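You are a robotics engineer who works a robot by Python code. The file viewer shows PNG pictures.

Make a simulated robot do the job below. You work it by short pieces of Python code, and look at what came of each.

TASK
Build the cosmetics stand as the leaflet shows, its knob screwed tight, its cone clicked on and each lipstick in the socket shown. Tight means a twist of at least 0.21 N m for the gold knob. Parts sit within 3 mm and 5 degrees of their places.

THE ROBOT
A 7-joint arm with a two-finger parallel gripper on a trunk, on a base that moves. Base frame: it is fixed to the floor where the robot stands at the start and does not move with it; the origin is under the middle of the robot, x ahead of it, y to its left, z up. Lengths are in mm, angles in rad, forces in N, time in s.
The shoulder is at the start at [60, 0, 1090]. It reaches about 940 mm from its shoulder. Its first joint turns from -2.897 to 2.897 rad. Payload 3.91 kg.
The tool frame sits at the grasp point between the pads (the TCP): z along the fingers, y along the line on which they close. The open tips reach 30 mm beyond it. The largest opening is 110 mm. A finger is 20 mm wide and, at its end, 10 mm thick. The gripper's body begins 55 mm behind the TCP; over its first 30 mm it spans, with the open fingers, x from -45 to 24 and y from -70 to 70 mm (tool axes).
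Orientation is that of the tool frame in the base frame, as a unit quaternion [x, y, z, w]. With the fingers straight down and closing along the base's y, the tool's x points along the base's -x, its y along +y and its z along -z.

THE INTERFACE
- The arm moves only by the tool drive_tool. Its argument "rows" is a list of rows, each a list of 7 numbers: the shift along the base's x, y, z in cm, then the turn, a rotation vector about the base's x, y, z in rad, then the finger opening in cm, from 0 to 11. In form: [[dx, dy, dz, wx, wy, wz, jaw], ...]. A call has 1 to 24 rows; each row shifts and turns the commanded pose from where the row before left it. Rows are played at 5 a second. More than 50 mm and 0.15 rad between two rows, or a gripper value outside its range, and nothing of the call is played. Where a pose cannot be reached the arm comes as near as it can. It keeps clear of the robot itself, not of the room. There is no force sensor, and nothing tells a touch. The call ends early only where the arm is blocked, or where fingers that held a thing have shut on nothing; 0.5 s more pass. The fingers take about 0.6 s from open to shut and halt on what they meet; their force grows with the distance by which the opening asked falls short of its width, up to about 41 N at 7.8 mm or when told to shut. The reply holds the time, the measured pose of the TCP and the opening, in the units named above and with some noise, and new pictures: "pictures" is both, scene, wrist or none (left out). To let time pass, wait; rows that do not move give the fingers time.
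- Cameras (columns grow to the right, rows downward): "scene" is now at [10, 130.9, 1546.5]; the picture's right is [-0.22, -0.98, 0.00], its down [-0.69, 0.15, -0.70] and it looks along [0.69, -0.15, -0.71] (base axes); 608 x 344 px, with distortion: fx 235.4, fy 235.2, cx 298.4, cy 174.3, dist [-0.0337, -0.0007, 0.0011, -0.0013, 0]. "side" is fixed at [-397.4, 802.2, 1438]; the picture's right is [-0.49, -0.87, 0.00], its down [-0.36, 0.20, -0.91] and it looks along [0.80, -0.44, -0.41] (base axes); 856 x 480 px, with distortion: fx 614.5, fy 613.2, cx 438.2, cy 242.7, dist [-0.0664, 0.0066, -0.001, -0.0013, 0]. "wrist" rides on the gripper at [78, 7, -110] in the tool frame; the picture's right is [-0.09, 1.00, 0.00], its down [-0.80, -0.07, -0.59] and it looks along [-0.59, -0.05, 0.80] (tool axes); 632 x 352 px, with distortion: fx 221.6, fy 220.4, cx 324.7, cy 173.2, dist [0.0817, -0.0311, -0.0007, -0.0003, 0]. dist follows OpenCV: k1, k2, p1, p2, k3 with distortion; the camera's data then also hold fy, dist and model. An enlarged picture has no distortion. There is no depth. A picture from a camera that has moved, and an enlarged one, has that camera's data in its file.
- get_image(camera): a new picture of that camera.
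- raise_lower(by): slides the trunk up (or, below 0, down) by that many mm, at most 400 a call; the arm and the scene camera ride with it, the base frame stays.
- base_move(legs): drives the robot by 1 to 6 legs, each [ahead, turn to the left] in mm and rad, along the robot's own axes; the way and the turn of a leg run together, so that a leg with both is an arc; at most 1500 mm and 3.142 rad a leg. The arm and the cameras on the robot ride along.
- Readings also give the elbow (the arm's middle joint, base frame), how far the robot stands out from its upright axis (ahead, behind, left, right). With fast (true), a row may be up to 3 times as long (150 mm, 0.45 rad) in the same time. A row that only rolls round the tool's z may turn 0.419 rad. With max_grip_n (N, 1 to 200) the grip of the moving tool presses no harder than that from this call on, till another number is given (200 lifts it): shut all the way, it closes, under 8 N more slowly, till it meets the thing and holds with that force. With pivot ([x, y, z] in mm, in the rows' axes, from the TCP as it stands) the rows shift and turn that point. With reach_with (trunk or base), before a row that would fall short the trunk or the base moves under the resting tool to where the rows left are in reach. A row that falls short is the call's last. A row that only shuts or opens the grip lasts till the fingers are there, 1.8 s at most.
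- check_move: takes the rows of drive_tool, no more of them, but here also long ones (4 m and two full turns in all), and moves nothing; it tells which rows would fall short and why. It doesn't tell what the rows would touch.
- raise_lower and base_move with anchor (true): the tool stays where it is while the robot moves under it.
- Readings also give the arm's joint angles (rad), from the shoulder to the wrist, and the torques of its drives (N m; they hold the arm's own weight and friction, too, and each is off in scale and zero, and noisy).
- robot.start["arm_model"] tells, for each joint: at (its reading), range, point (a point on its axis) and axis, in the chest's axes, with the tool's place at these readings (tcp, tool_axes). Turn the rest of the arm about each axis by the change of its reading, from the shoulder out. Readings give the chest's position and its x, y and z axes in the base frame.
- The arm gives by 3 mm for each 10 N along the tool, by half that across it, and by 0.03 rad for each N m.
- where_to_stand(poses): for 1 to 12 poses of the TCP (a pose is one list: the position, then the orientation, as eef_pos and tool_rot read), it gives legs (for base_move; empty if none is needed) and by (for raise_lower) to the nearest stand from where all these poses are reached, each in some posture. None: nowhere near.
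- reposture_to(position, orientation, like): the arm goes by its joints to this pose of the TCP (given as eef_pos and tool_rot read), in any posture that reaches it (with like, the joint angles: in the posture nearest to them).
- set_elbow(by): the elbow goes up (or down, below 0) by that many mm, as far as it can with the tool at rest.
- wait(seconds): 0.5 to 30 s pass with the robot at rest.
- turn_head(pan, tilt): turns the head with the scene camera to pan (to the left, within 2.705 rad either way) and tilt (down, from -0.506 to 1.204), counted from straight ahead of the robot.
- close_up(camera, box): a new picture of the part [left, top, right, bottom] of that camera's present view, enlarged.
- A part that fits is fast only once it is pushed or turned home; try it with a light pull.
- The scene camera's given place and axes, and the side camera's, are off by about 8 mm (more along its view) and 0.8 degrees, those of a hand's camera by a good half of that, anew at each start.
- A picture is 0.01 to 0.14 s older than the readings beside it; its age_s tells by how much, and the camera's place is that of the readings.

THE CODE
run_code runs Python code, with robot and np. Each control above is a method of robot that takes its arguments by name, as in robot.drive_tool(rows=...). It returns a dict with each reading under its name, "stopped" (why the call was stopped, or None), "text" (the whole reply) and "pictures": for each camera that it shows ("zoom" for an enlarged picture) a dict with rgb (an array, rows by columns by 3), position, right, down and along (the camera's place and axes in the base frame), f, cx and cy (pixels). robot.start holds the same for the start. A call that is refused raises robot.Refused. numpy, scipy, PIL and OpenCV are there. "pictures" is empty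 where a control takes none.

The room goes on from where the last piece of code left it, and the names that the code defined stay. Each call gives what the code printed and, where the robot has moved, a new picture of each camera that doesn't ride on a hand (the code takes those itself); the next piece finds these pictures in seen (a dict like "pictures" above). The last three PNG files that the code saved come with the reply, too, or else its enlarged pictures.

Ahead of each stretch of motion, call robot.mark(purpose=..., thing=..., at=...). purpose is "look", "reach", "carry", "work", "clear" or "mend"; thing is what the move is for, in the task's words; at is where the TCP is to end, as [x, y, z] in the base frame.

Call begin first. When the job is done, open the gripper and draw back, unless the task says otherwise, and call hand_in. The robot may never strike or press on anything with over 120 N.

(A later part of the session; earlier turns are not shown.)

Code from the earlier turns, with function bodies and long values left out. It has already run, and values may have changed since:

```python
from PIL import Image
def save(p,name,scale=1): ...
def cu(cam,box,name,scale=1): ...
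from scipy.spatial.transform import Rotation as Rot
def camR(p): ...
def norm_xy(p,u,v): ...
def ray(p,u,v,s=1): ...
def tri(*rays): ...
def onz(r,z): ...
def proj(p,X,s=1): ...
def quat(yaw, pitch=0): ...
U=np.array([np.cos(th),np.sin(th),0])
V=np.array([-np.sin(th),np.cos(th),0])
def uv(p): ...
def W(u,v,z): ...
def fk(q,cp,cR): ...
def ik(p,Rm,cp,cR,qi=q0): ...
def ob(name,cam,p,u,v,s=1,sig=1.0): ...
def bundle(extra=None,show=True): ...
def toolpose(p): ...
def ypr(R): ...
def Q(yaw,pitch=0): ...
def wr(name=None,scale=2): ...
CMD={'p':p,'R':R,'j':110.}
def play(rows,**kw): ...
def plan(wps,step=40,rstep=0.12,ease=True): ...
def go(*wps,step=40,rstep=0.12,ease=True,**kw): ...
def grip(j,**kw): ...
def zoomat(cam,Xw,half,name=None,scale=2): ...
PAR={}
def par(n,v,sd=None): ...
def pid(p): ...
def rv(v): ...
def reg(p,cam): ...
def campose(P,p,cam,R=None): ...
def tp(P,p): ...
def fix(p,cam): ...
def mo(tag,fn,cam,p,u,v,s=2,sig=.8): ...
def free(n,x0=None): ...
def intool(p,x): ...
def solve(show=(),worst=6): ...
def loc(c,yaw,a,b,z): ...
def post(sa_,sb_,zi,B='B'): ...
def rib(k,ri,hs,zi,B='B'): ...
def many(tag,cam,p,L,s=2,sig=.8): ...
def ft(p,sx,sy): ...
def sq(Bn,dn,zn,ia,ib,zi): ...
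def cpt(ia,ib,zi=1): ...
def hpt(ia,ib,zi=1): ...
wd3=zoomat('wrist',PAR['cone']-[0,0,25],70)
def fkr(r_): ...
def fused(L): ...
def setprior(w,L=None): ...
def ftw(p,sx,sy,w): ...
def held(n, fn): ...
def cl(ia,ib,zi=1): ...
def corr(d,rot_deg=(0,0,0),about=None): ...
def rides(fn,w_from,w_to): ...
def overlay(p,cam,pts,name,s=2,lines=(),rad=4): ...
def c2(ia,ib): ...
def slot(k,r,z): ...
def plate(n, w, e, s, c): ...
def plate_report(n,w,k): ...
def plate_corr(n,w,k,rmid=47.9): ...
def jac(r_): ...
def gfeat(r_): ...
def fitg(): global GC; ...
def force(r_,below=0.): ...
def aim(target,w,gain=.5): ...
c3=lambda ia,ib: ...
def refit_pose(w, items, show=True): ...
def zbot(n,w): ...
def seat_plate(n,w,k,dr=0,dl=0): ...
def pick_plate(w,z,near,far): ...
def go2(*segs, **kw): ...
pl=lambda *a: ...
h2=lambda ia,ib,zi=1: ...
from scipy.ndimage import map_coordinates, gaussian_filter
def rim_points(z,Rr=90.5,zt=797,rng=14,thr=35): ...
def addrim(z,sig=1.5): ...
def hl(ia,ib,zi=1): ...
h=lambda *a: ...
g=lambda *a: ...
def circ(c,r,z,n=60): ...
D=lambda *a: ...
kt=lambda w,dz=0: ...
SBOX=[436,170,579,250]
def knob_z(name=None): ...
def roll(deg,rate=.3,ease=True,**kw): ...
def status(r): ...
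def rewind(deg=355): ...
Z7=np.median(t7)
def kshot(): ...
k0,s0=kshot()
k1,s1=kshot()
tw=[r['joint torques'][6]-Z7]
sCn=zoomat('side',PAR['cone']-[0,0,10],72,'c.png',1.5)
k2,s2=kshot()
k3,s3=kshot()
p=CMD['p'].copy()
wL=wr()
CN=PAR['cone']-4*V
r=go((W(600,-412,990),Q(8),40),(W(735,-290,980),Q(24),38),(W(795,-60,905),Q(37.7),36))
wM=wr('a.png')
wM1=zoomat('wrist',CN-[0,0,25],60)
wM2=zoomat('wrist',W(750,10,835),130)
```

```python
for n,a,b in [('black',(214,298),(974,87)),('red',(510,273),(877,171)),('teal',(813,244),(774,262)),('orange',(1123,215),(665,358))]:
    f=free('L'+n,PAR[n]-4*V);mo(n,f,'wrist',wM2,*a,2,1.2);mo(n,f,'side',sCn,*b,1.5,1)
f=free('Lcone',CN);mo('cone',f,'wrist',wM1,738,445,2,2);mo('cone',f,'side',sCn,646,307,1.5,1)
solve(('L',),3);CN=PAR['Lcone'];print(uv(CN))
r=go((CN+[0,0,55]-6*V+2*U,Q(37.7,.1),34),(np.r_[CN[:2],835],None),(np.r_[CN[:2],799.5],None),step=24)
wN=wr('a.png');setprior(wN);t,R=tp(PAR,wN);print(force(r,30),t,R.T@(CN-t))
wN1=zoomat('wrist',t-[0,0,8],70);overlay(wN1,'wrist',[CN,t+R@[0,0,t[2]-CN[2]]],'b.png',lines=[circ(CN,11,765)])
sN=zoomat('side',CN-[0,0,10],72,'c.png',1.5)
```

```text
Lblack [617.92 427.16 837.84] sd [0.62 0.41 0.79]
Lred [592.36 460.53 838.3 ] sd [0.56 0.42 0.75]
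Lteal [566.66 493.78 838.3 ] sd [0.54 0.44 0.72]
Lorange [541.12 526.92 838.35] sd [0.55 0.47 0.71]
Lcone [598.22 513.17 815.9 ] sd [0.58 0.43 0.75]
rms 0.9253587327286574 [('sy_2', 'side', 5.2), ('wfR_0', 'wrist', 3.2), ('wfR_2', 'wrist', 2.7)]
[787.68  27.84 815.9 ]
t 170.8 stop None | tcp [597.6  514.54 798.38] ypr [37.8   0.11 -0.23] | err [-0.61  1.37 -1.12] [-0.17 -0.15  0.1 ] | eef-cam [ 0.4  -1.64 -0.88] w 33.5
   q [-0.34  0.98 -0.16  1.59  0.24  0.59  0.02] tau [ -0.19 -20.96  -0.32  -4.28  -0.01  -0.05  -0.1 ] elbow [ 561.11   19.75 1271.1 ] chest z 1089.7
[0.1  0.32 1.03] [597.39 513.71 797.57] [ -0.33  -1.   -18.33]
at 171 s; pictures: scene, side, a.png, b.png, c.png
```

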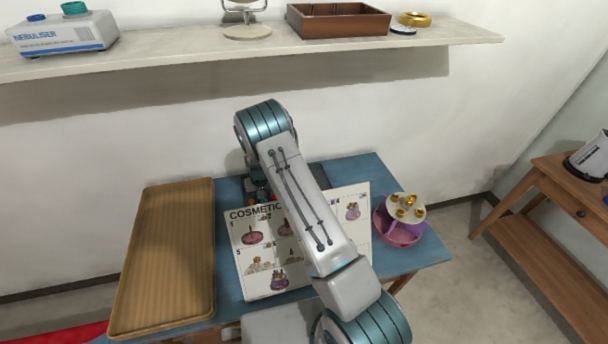

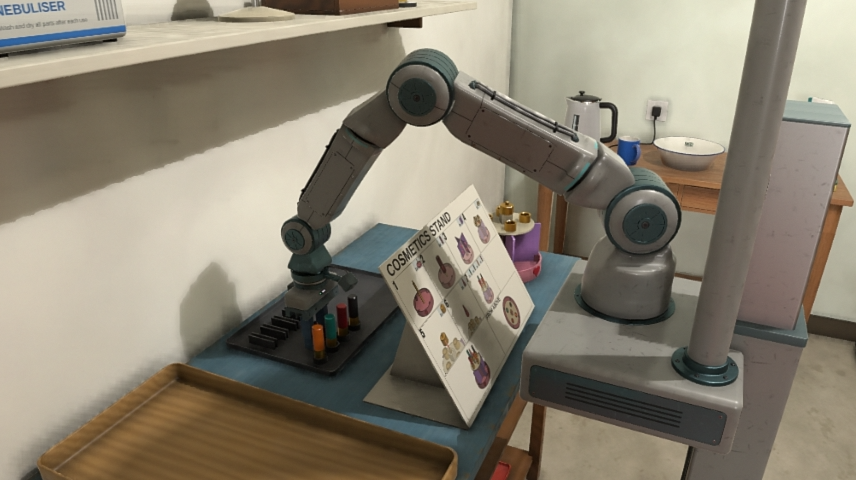

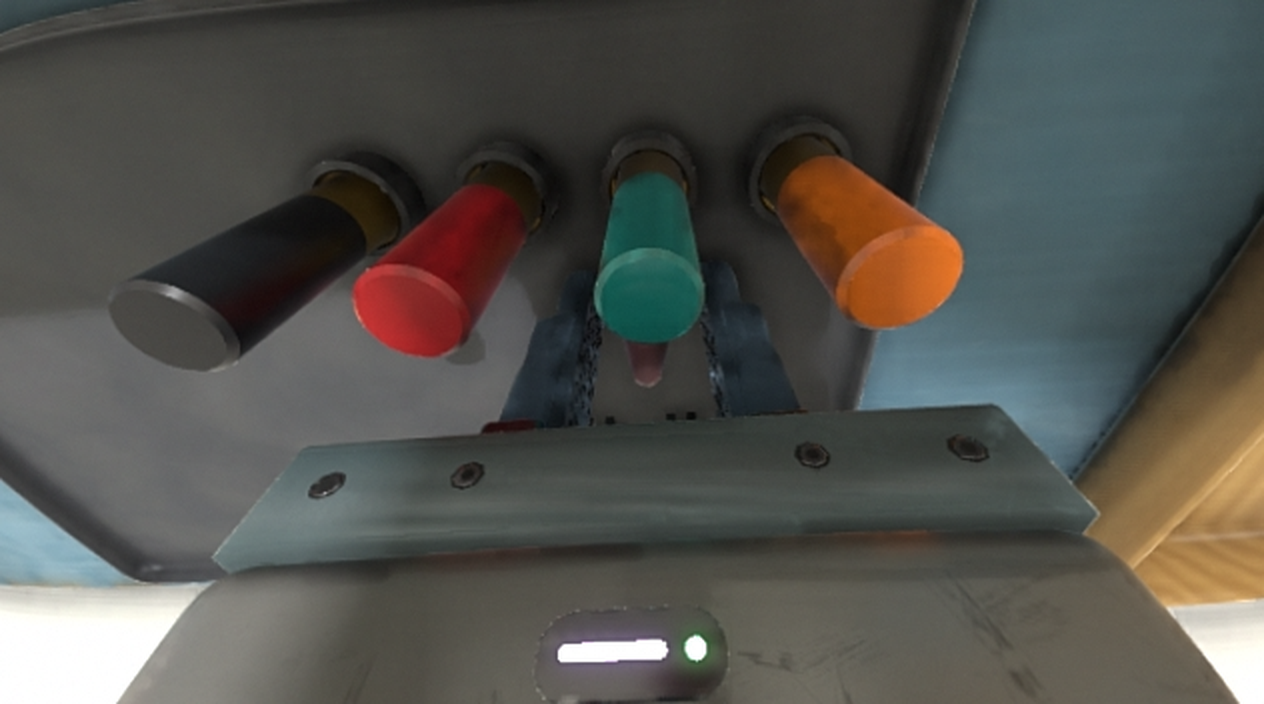

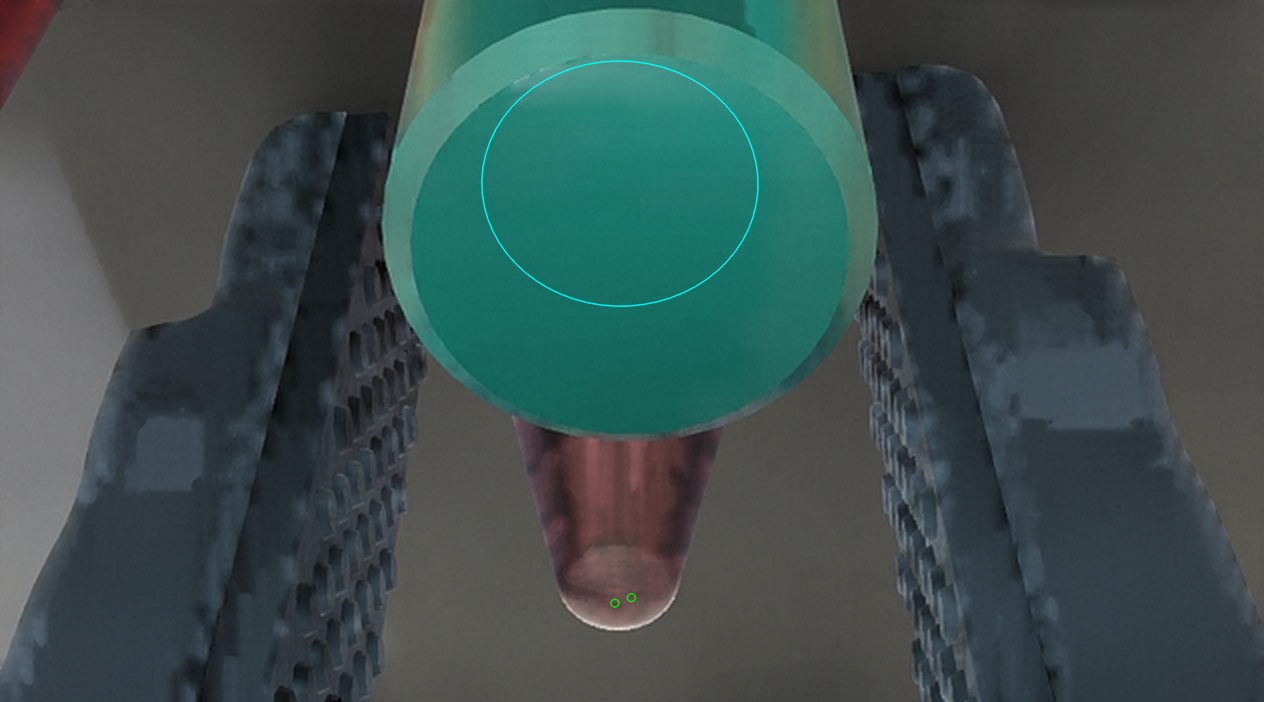

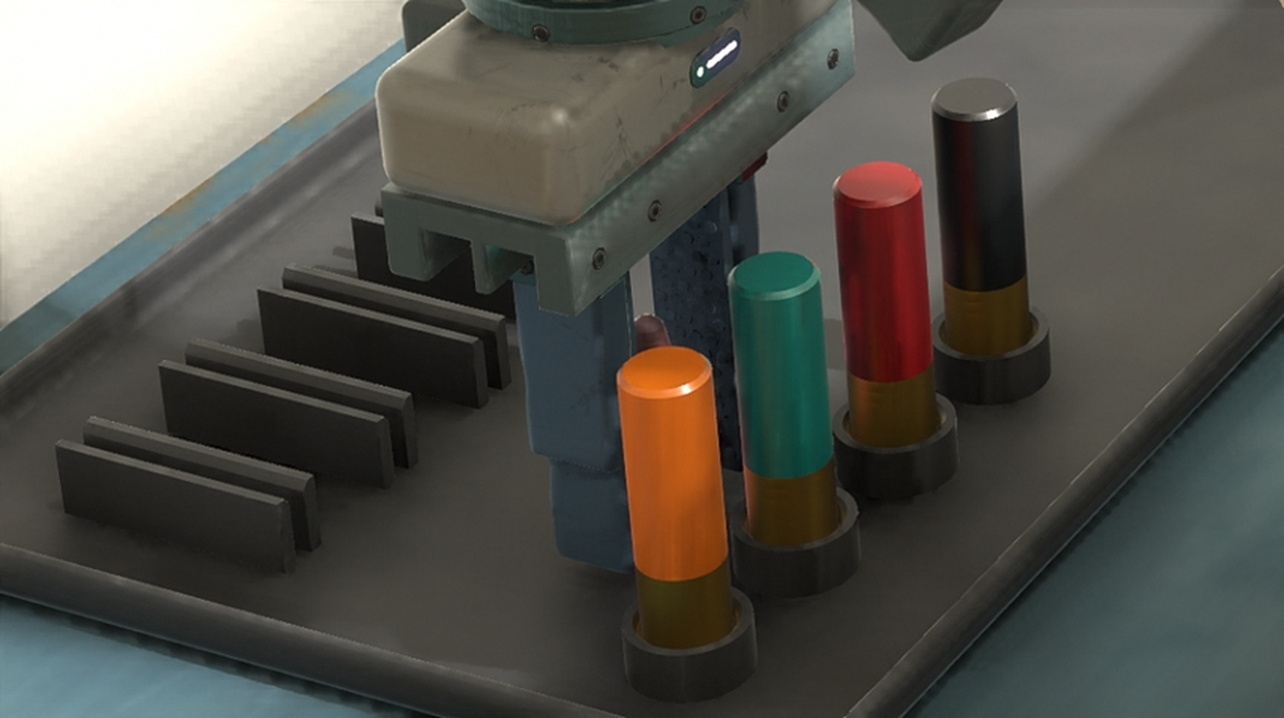

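```python
mo('teal',free('Lteal'),'wrist',wN1,630,252,2,2)
r=grip(0,max_grip_n=35);assert 19<r['gripper_width']<24
robot.mark(purpose='carry',thing='cone',at=[700.1,0.4,959])
p=CMD['p'].copy()
r=go((p+[0,0,45]+3*U,None),(W(795,10,895),Q(35)),(W(770,-150,965),Q(20)),(W(670,-360,998),Q(-8)),(slot(0,0,981),Q(-22,.1)),rstep=.13)
wO=wr('a.png');setprior(wO);t,R=tp(PAR,wO)
wO1=zoomat('wrist',t-[0,0,22],100,'b.png')
sO=robot.close_up(camera='side',box=[436,160,579,240])['pictures']['zoom'];save(sO,'c.png',1.5)
wO2=robot.close_up(camera='wrist',box=[235,0,415,80])['pictures']['zoom']
```

```text
t 171.7 stop None | tcp [596.98 514.93 799.18] ypr [37.95  0.11 -0.22] | err [-1.24  1.76 -0.32] [-0.16 -0.14  0.25] | eef-cam [ 1.72 -2.33 -1.38] w 20.5
   q [-0.34  0.98 -0.16  1.59  0.24  0.59  0.02] tau [ -0.02 -19.86  -0.45  -5.11  -0.01   0.03  -0.03] elbow [ 561.11   19.75 1271.1 ] chest z 1089.7
t 176.0 stop None | tcp [700.15   0.06 979.47] ypr [-21.93   0.13   0.08] | err [ 0.02 -0.36 -1.53] [ 0.06 -0.06  0.07] | eef-cam [-0.15 -0.16 -0.27] w 20.5
   q [ 0.39  0.54 -0.55  1.89  0.38  0.81 -0.14] tau [ -0.44 -15.05  -1.45  -5.58  -0.06  -0.08   0.01] elbow [ 427.02 -184.14 1400.  ] chest z 1090.0
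at 176 s; pictures: scene, side, a.png, b.png, c.png
```

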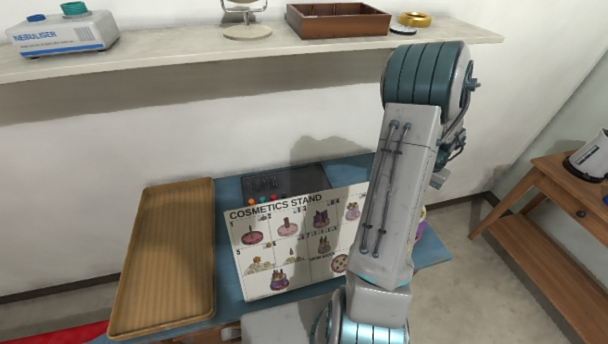

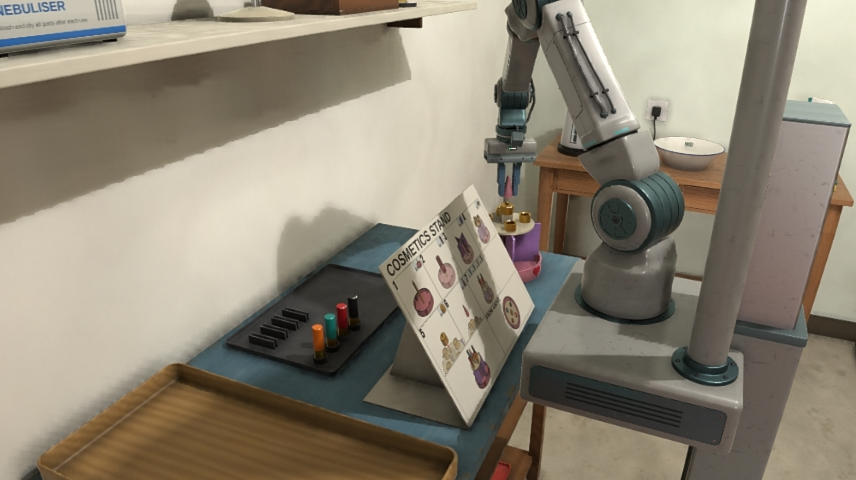

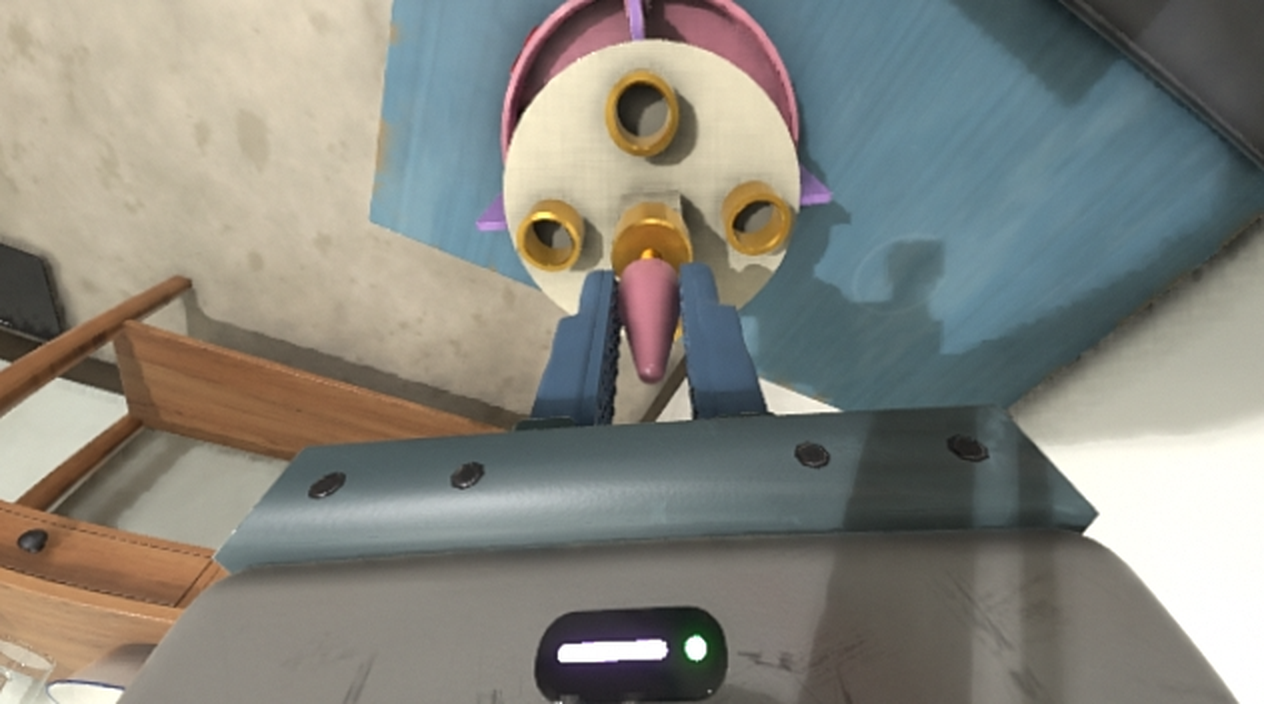

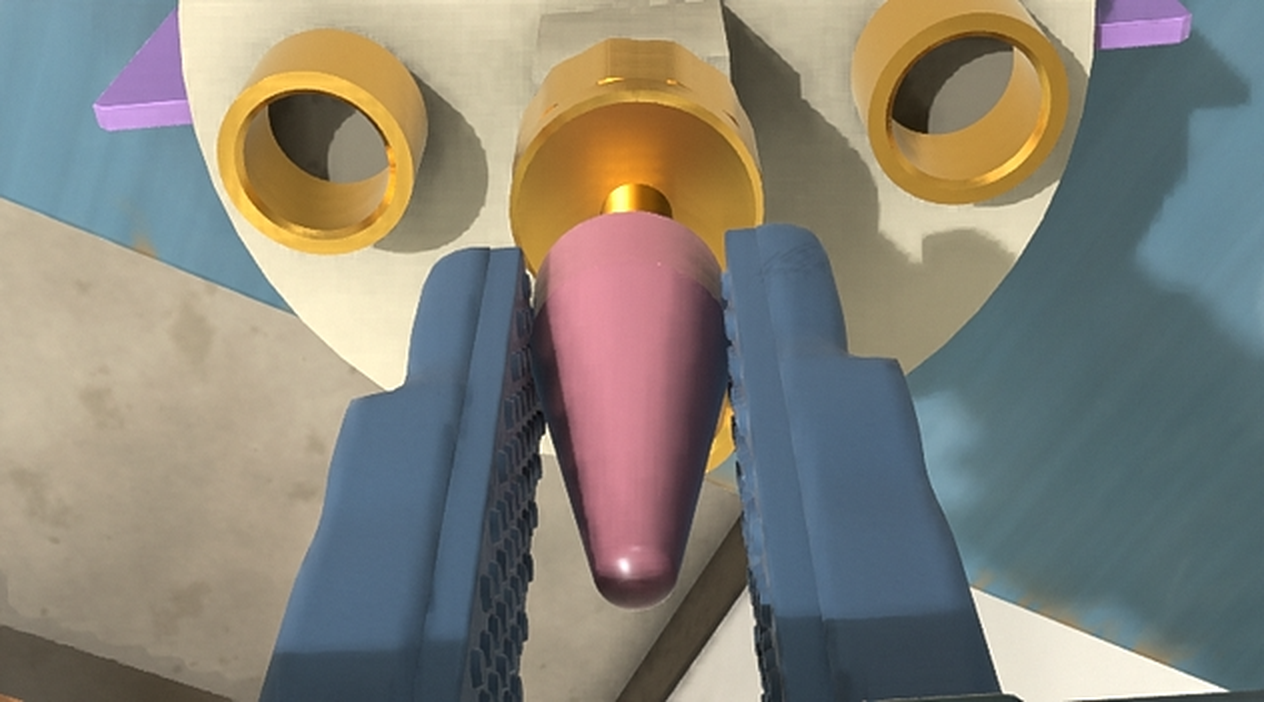

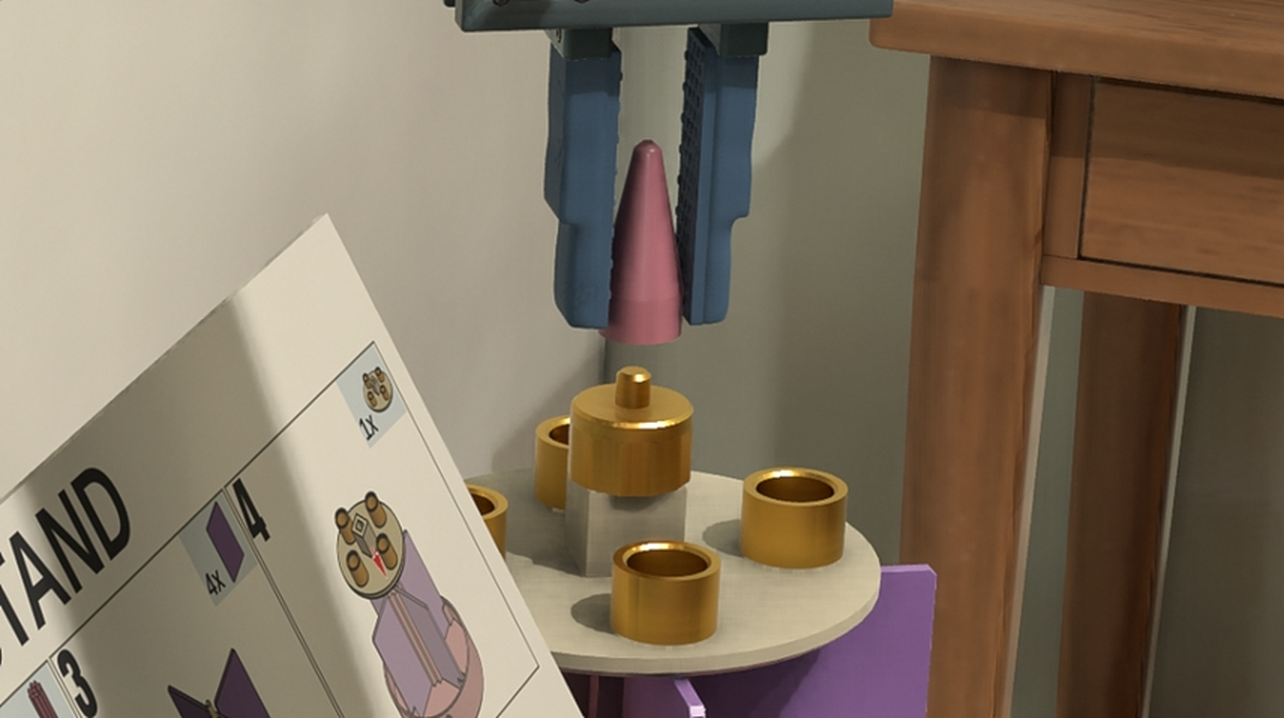

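```python
addrim(wO2,1.)
par('hN',[0,0,32.4,0,0,50.7],[1,.3,1,.5,.3,.7]) # foot centre in tool, tip's lean, height
cb=lambda w,dx=0:intool(w,lambda P:P['hN'][:3]+[dx,0,0]);ct=lambda w:intool(w,lambda P:P['hN'][:3]+P['hN'][3:]*[1,1,-1])
par('K',[700.1,.4,935.1],[.3,.3,.5]);kp=lambda a,dz:(lambda P:loc(P['K'],-22,a,0,P['K'][2]-dz))
many('wO1_','wrist',wO1,[(ct(wO),635,591),(cb(wO,10.9),631,211),(kp(-4.4,9),636,183),(kp(-14.9,9),630,101),(D(0,-3,2),316,165),(D(0,3,2),968,111),(D(-2,-2,0),540,14)],sig=1.5)
many('sO_','side',sO,[(ct(wO),648,142),(kp(0,0),633,371),(intool(wO,lambda P:P['hN'][:3]+[10.6,2.6,0]),640,345)],1.5,1)
solve(('hN','K'),4);t,R=tp(PAR,wO);d=cb(wO)(PAR)-PAR['K'];print('foot-peg',d,'track',t-CMD['p'],ypr(Rot.from_matrix(R)))
assert np.hypot(*d[:2])<3
r=go((CMD['p']-d*[.6,.6,1]+[0,0,2],None),step=2.5,ease=False)
wP=wr();setprior(wP);addrim(robot.close_up(camera='wrist',box=[235,0,415,80])['pictures']['zoom'],1.);solve((),1);t,R=tp(PAR,wP)
print('foot-peg',cb(wP)(PAR)-PAR['K'])
wP1=zoomat('wrist',t-[0,0,35],70);overlay(wP1,'wrist',[ct(wP)(PAR)],'b.png',lines=[circ(PAR['K'],14.9,PAR['K'][2]-9),circ(cb(wP)(PAR),10.9,cb(wP)(PAR)[2])])
sP=robot.close_up(camera='side',box=[436,160,579,240])['pictures']['zoom'];overlay(sP,'side',[ct(wP)(PAR)],'c.png',1.5);
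```

```text
38 hN [-0.01  0.19 33.09 -0.25  0.03 51.17] sd [0.41 0.22 0.58 0.41 0.23 0.46]
K [700.16   0.65 935.08] sd [0.23 0.23 0.38]
rms 0.9277407997101693 [('sy_2', 'side', 5.2), ('wfR_0', 'wrist', 3.2), ('wfR_2', 'wrist', 2.7), ('wc2_6', 'wrist', 2.5)]
foot-peg [ 0.37 -1.15 11.25] track [ 0.26 -1.15 -1.58] [-21.97   0.05   0.11]
t 177.2 stop None | tcp [700.32   0.02 971.34] ypr [-21.95   0.03   0.03] | err [ 0.41 -1.09 -0.41] [0.06 0.05 0.05] | eef-cam [ 0.38  1.78 -1.34] w 20.5
   q [ 0.4   0.56 -0.54  1.9   0.39  0.79 -0.14] tau [ -0.08 -15.13  -1.33  -6.09   0.05  -0.1   -0.09] elbow [ 432.58 -189.35 1394.9 ] chest z 1090.0
39 rms 0.9278390897366182 [('sy_2', 'side', 5.2)]
foot-peg [0.13 0.48 1.89]
at 177 s; pictures: scene, side, b.png, c.png
```

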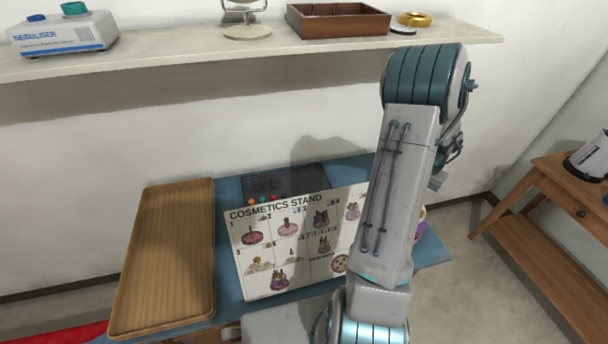

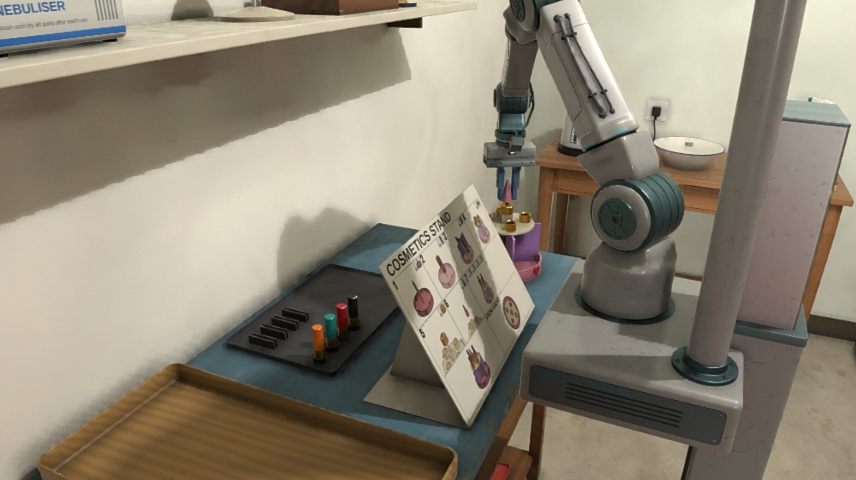

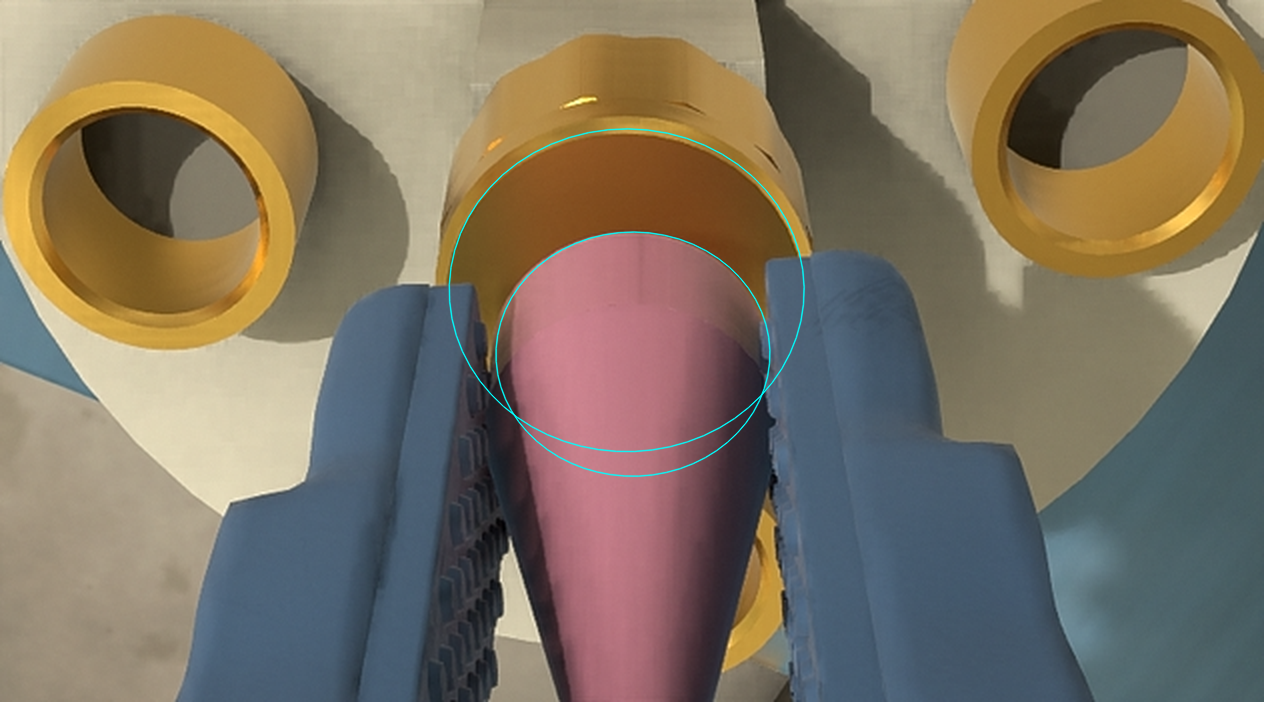

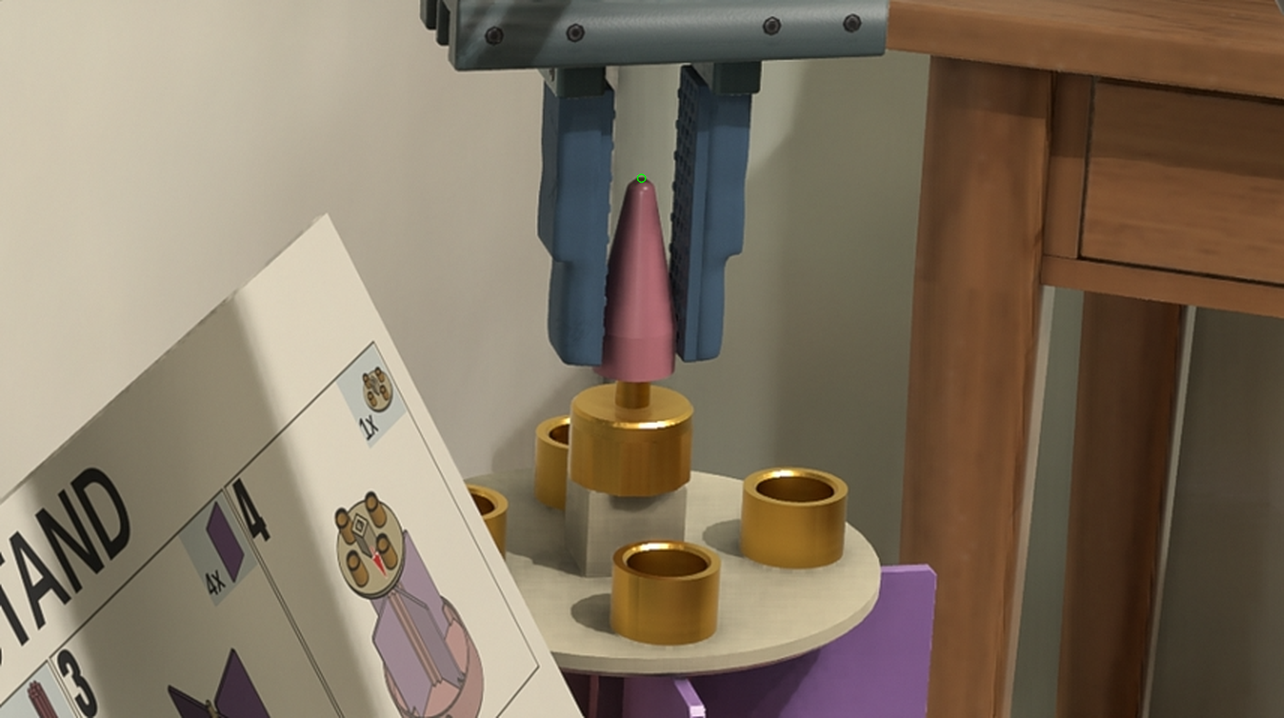

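```python
def cone_z(name=None):
    z=robot.close_up(camera='side',box=[436,160,579,240])['pictures']['zoom'];q=fix(z,'side');im=z['rgb'].astype(float);ch=(im[...,0]-im[...,1])/(im.sum(2)+30)
    zs=np.arange(1005,965,-.1);P_=proj(q,np.array([slot(0,0,a) for a in zs]));v=np.max([map_coordinates(ch,(P_+[dx,0]).T[::-1],order=1) for dx in(-2,-1,0,1,2)],0)
    if name: save(z,name,1.5)
    return float(zs[np.argmax(v>.07)])
cz0=cone_z();gap0=(cb(wP)(PAR)-PAR['K'])[2]+9;print(cz0,gap0)
def cstat(r): F=force(r,33);g_=cone_z('c.png')-cz0+gap0;print('   F',F,'gap',round(g_,2));return F,g_
robot.mark(purpose='work',thing='cone',at=[700.1,0.4,958])
p=CMD['p']+[-.1,-.35,0]
r=go((p+[0,0,-1.5],None),(p+[0,0,-7],None),step=2.4,ease=False);F,g_=cstat(r)
if F[2]<5:
    r=go((p+[0,0,-12.5]+np.clip(F*[.15,.15,0],-.5,.5),None),step=2,ease=False);F,g_=cstat(r)
```

```text
987.9999999999961 10.88528880685817
t 178.1 stop None | tcp [698.74   0.06 962.84] ypr [-21.97   0.04   0.07] | err [-1.07 -0.7  -1.91] [0.09 0.03 0.03] | eef-cam [ 1.06  0.84 -0.14] w 20.5
   q [ 0.41  0.56 -0.53  1.9   0.4   0.78 -0.15] tau [  0.89 -15.35  -1.18  -5.87   0.01  -0.01  -0.07] elbow [ 436.19 -193.64 1396.7 ] chest z 1090.0
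   F [-0.01  0.18  0.43] gap 4.19
t 179.0 stop None | tcp [700.53  -1.31 962.15] ypr [-21.96   0.19   0.09] | err [ 0.72 -2.09  2.89] [ 0.05 -0.11  0.04] | eef-cam [-0.03  0.61 -0.95] w 20.5
   q [ 0.41  0.57 -0.53  1.9   0.41  0.77 -0.15] tau [  1.13 -11.3   -1.13  -3.45  -0.01  -0.25  -0.15] elbow [ 437.44 -190.15 1390.9 ] chest z 1091.5
   F [-0.55  1.15 10.18] gap 2.09
at 179 s; pictures: scene, side, c.png
```

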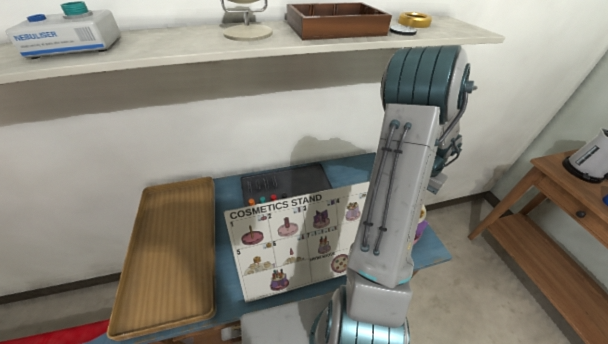

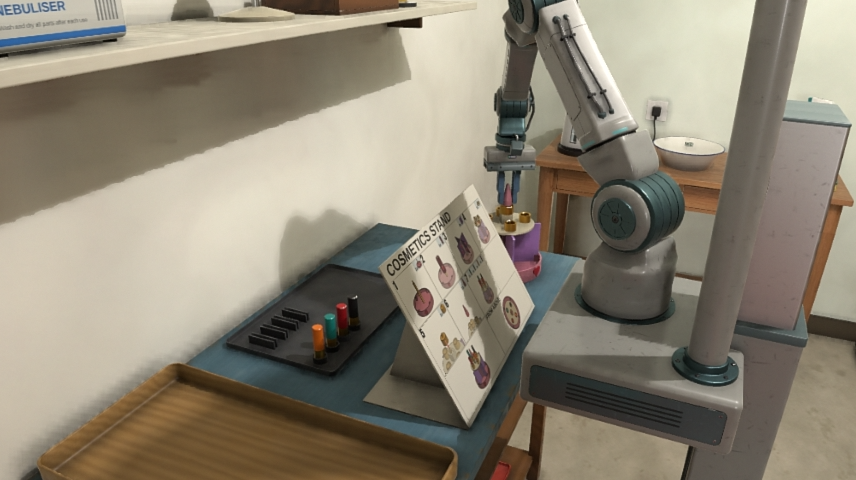

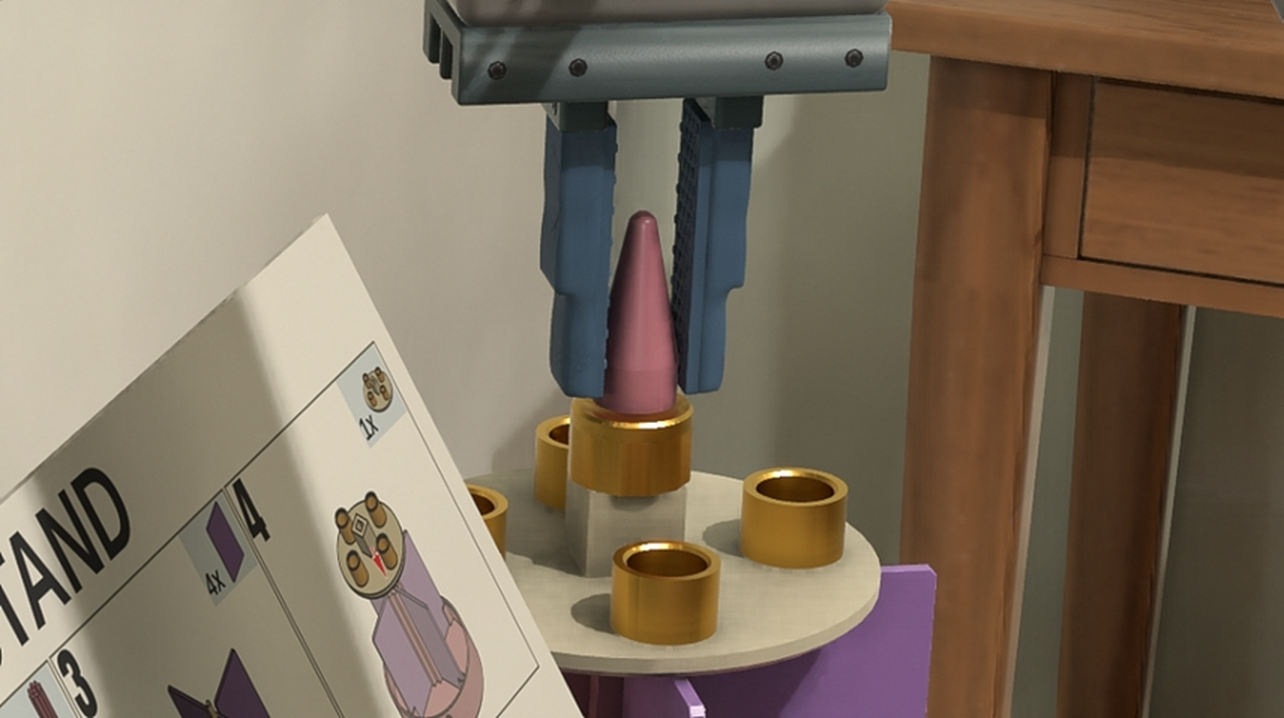

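```python
r=go((CMD['p']+[-.1,.2,-3],None),step=1.5,ease=False);F,g_=cstat(r)
if g_>1 and F[2]<22:
    r=go((CMD['p']+[0,0,-2.5],None),step=1.3,ease=False);F,g_=cstat(r)
```

```text
t 179.8 stop None | tcp [699.3    0.79 960.22] ypr [-21.92   0.27   0.37] | err [-0.41 -0.19  3.96] [ 0.28 -0.29  0.08] | eef-cam [ 1.    0.11 -0.32] w 20.5
   q [ 0.41  0.57 -0.52  1.9   0.41  0.77 -0.16] tau [ 2.93 -9.53 -1.39 -2.58 -0.37 -0.34 -0.07] elbow [ 437.19 -191.75 1393.9 ] chest z 1091.5
   F [ 0.05  3.16 13.56] gap 0.99
at 180 s; pictures: scene, side, c.png
```

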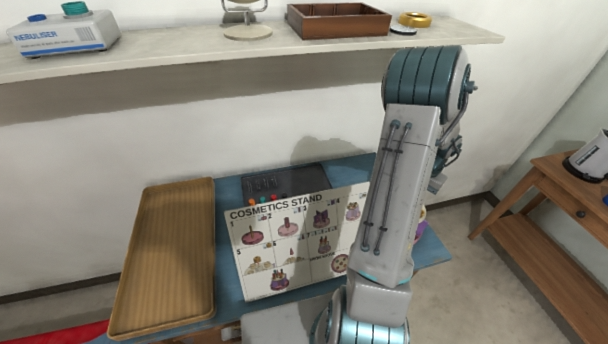

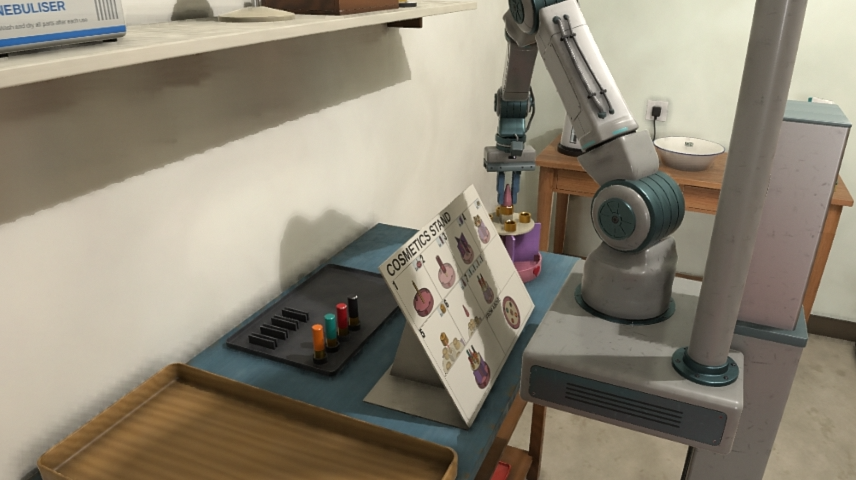

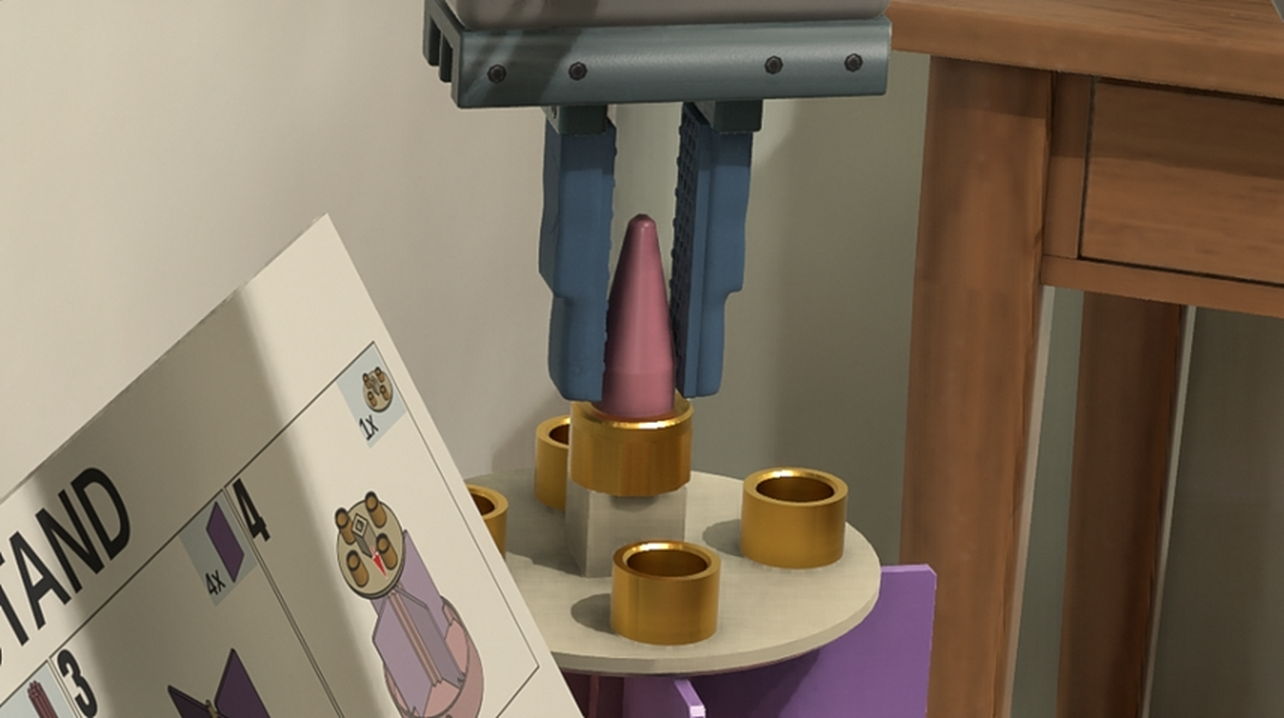

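```python
r=go((CMD['p']+[0,.5,-2.7],None),step=1.4,ease=False);F,g_=cstat(r)
```

```text
t 180.5 stop None | tcp [699.17   0.93 959.95] ypr [-21.84   0.37   0.43] | err [-0.54 -0.56  6.4 ] [ 0.3  -0.41  0.16] | eef-cam [ 1.13 -0.03 -0.05] w 20.5
   q [ 0.41  0.57 -0.52  1.91  0.41  0.76 -0.16] tau [ 1.85 -6.89 -0.52 -0.04 -0.16 -0.22 -0.11] elbow [ 437.19 -191.75 1393.9 ] chest z 1091.7
   F [ 0.24  1.98 20.95] gap 0.99
at 181 s; pictures: scene, side, c.png
```

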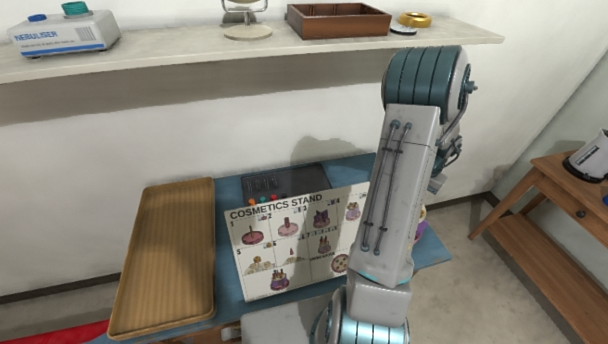

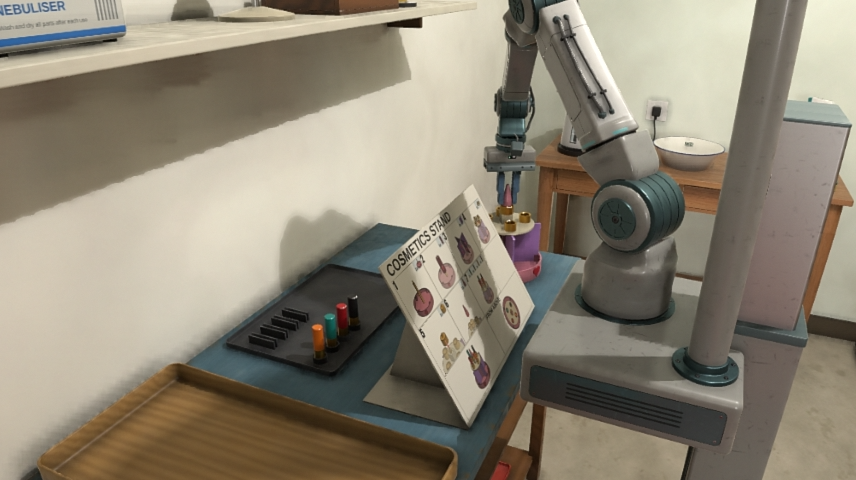

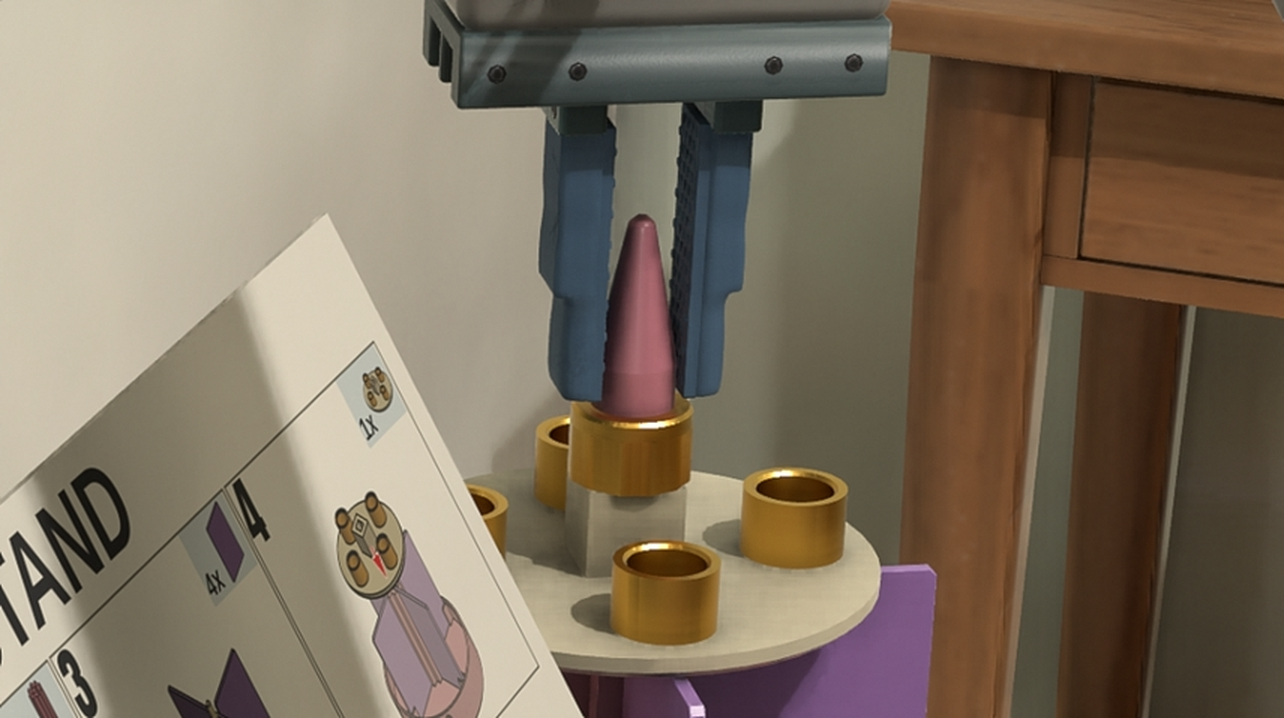

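```python
r=go((CMD['p']+[0,0,8.2],None),step=2.8,ease=False);F,g_=cstat(r)
if F[2]>-2.5 and g_<1.4:
    r=go((CMD['p']+[0,0,1],None),step=2.8,ease=False);F,g_=cstat(r)
```

```text
t 181.3 stop None | tcp [699.63   1.47 960.91] ypr [-21.85   0.25   0.25] | err [-0.08 -0.02 -0.84] [ 0.17 -0.23  0.15] | eef-cam [ 0.77 -0.57 -0.91] w 20.5
   q [ 0.41  0.57 -0.52  1.91  0.41  0.77 -0.15] tau [  0.62 -15.25  -2.32  -4.87  -0.35   0.26  -0.15] elbow [ 437.05 -189.84 1394.6 ] chest z 1090.2
   F [ 2.15  1.37 -0.07] gap 1.09
t 181.8 stop None | tcp [699.71   1.41 960.86] ypr [-21.89   0.14   0.26] | err [ 0.   -0.07 -1.89] [ 0.22 -0.13  0.11] | eef-cam [ 0.69 -0.51 -0.86] w 20.5
   q [ 0.41  0.57 -0.52  1.91  0.41  0.77 -0.15] tau [ -0.55 -16.79  -1.73  -5.91  -0.11   0.09  -0.06] elbow [ 435.99 -193.09 1393.5 ] chest z 1090.4
   F [ 0.79  0.16 -2.33] gap 1.09
at 182 s; pictures: scene, side, c.png
```

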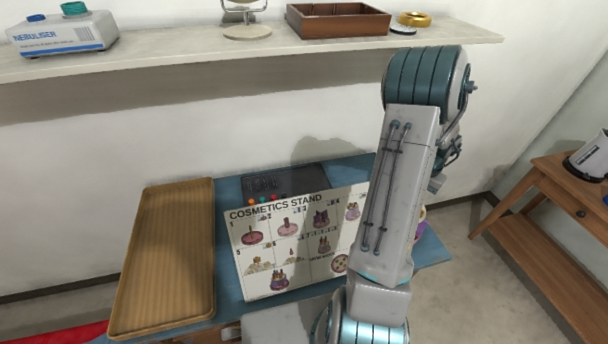

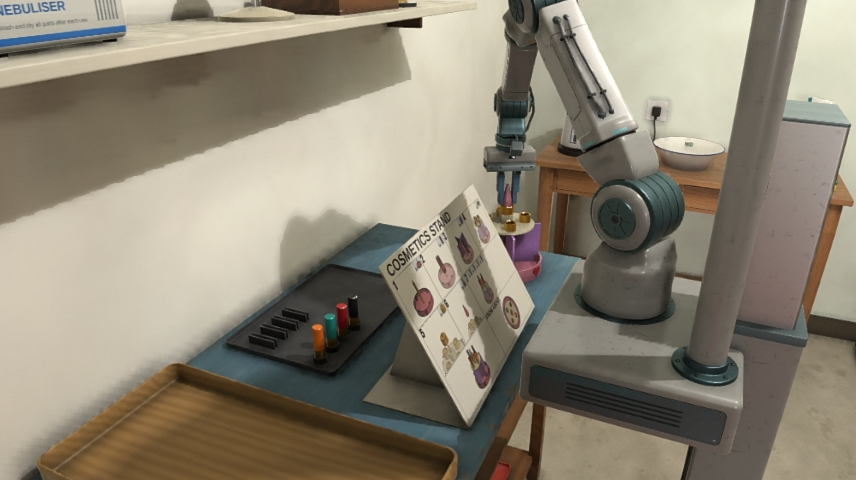

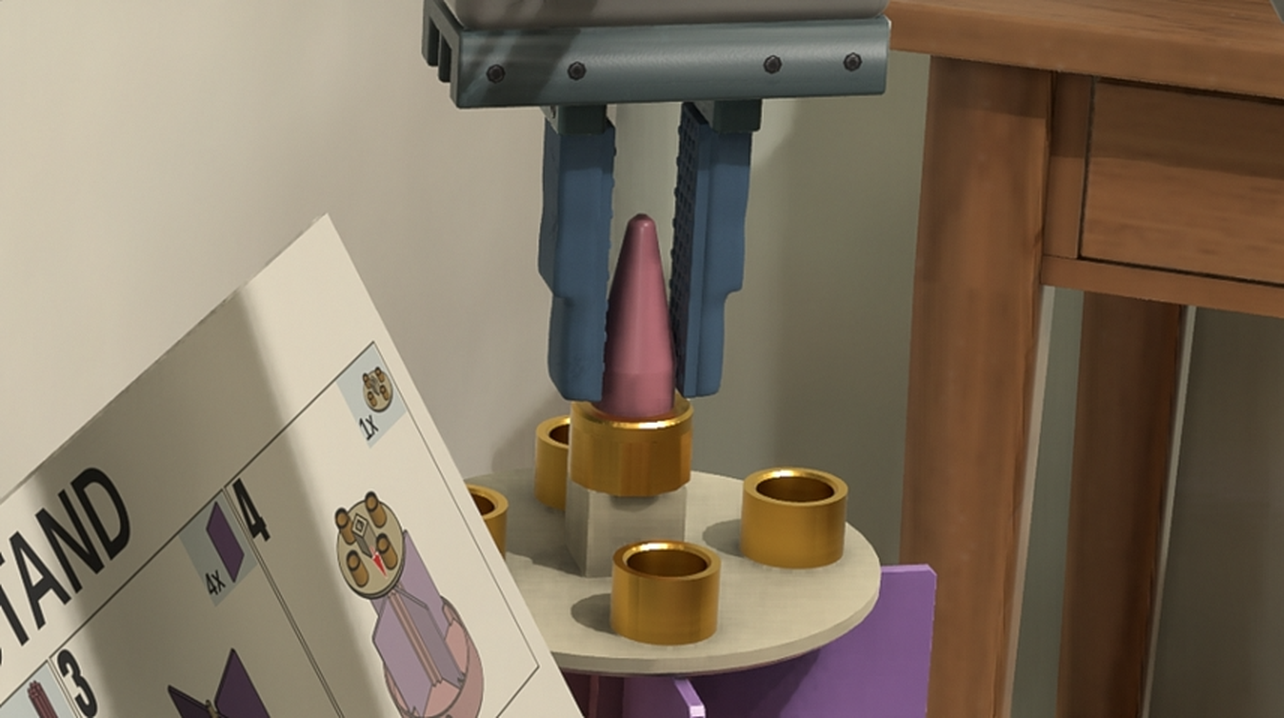

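```python
r=go((CMD['p']+[0,0,.9],None),step=2.8,ease=False);F,g_=cstat(r)
wQ=wr();setprior(wQ);addrim(robot.close_up(camera='wrist',box=[235,0,415,80])['pictures']['zoom'],1.);solve((),1)
wQ1=zoomat('wrist',slot(0,-8,926),53);overlay(wQ1,'wrist',[],'b.png',lines=[circ(PAR['K'],14.9,PAR['K'][2]-9),circ(PAR['K'],10.9,PAR['K'][2]-9)])
z=robot.close_up(camera='side',box=SBOX)['pictures']['zoom'];im=overlay(z,'side',[],None,6,rad=6)
c=proj(fix(z,'side'),slot(0,0,925),6)[0].astype(int);Image.fromarray(im[c[1]-300:c[1]+300,c[0]-400:c[0]+400]).save('a.png')
```

```text
t 182.1 stop None | tcp [698.43   0.78 960.49] ypr [-21.95   0.02   0.34] | err [-1.28 -0.71 -3.16] [ 0.34 -0.06  0.06] | eef-cam [ 1.97  0.12 -0.49] w 20.5
   q [ 0.41  0.57 -0.52  1.91  0.41  0.77 -0.15] tau [  0.45 -16.1   -1.68  -6.68  -0.06   0.04  -0.15] elbow [ 435.99 -193.09 1393.5 ] chest z 1090.4
   F [ 0.16  0.35 -2.23] gap 1.09
37 rms 0.9279843106170662 [('sy_2', 'side', 5.2)]
at 182 s; pictures: scene, side, c.png, b.png, a.png
```

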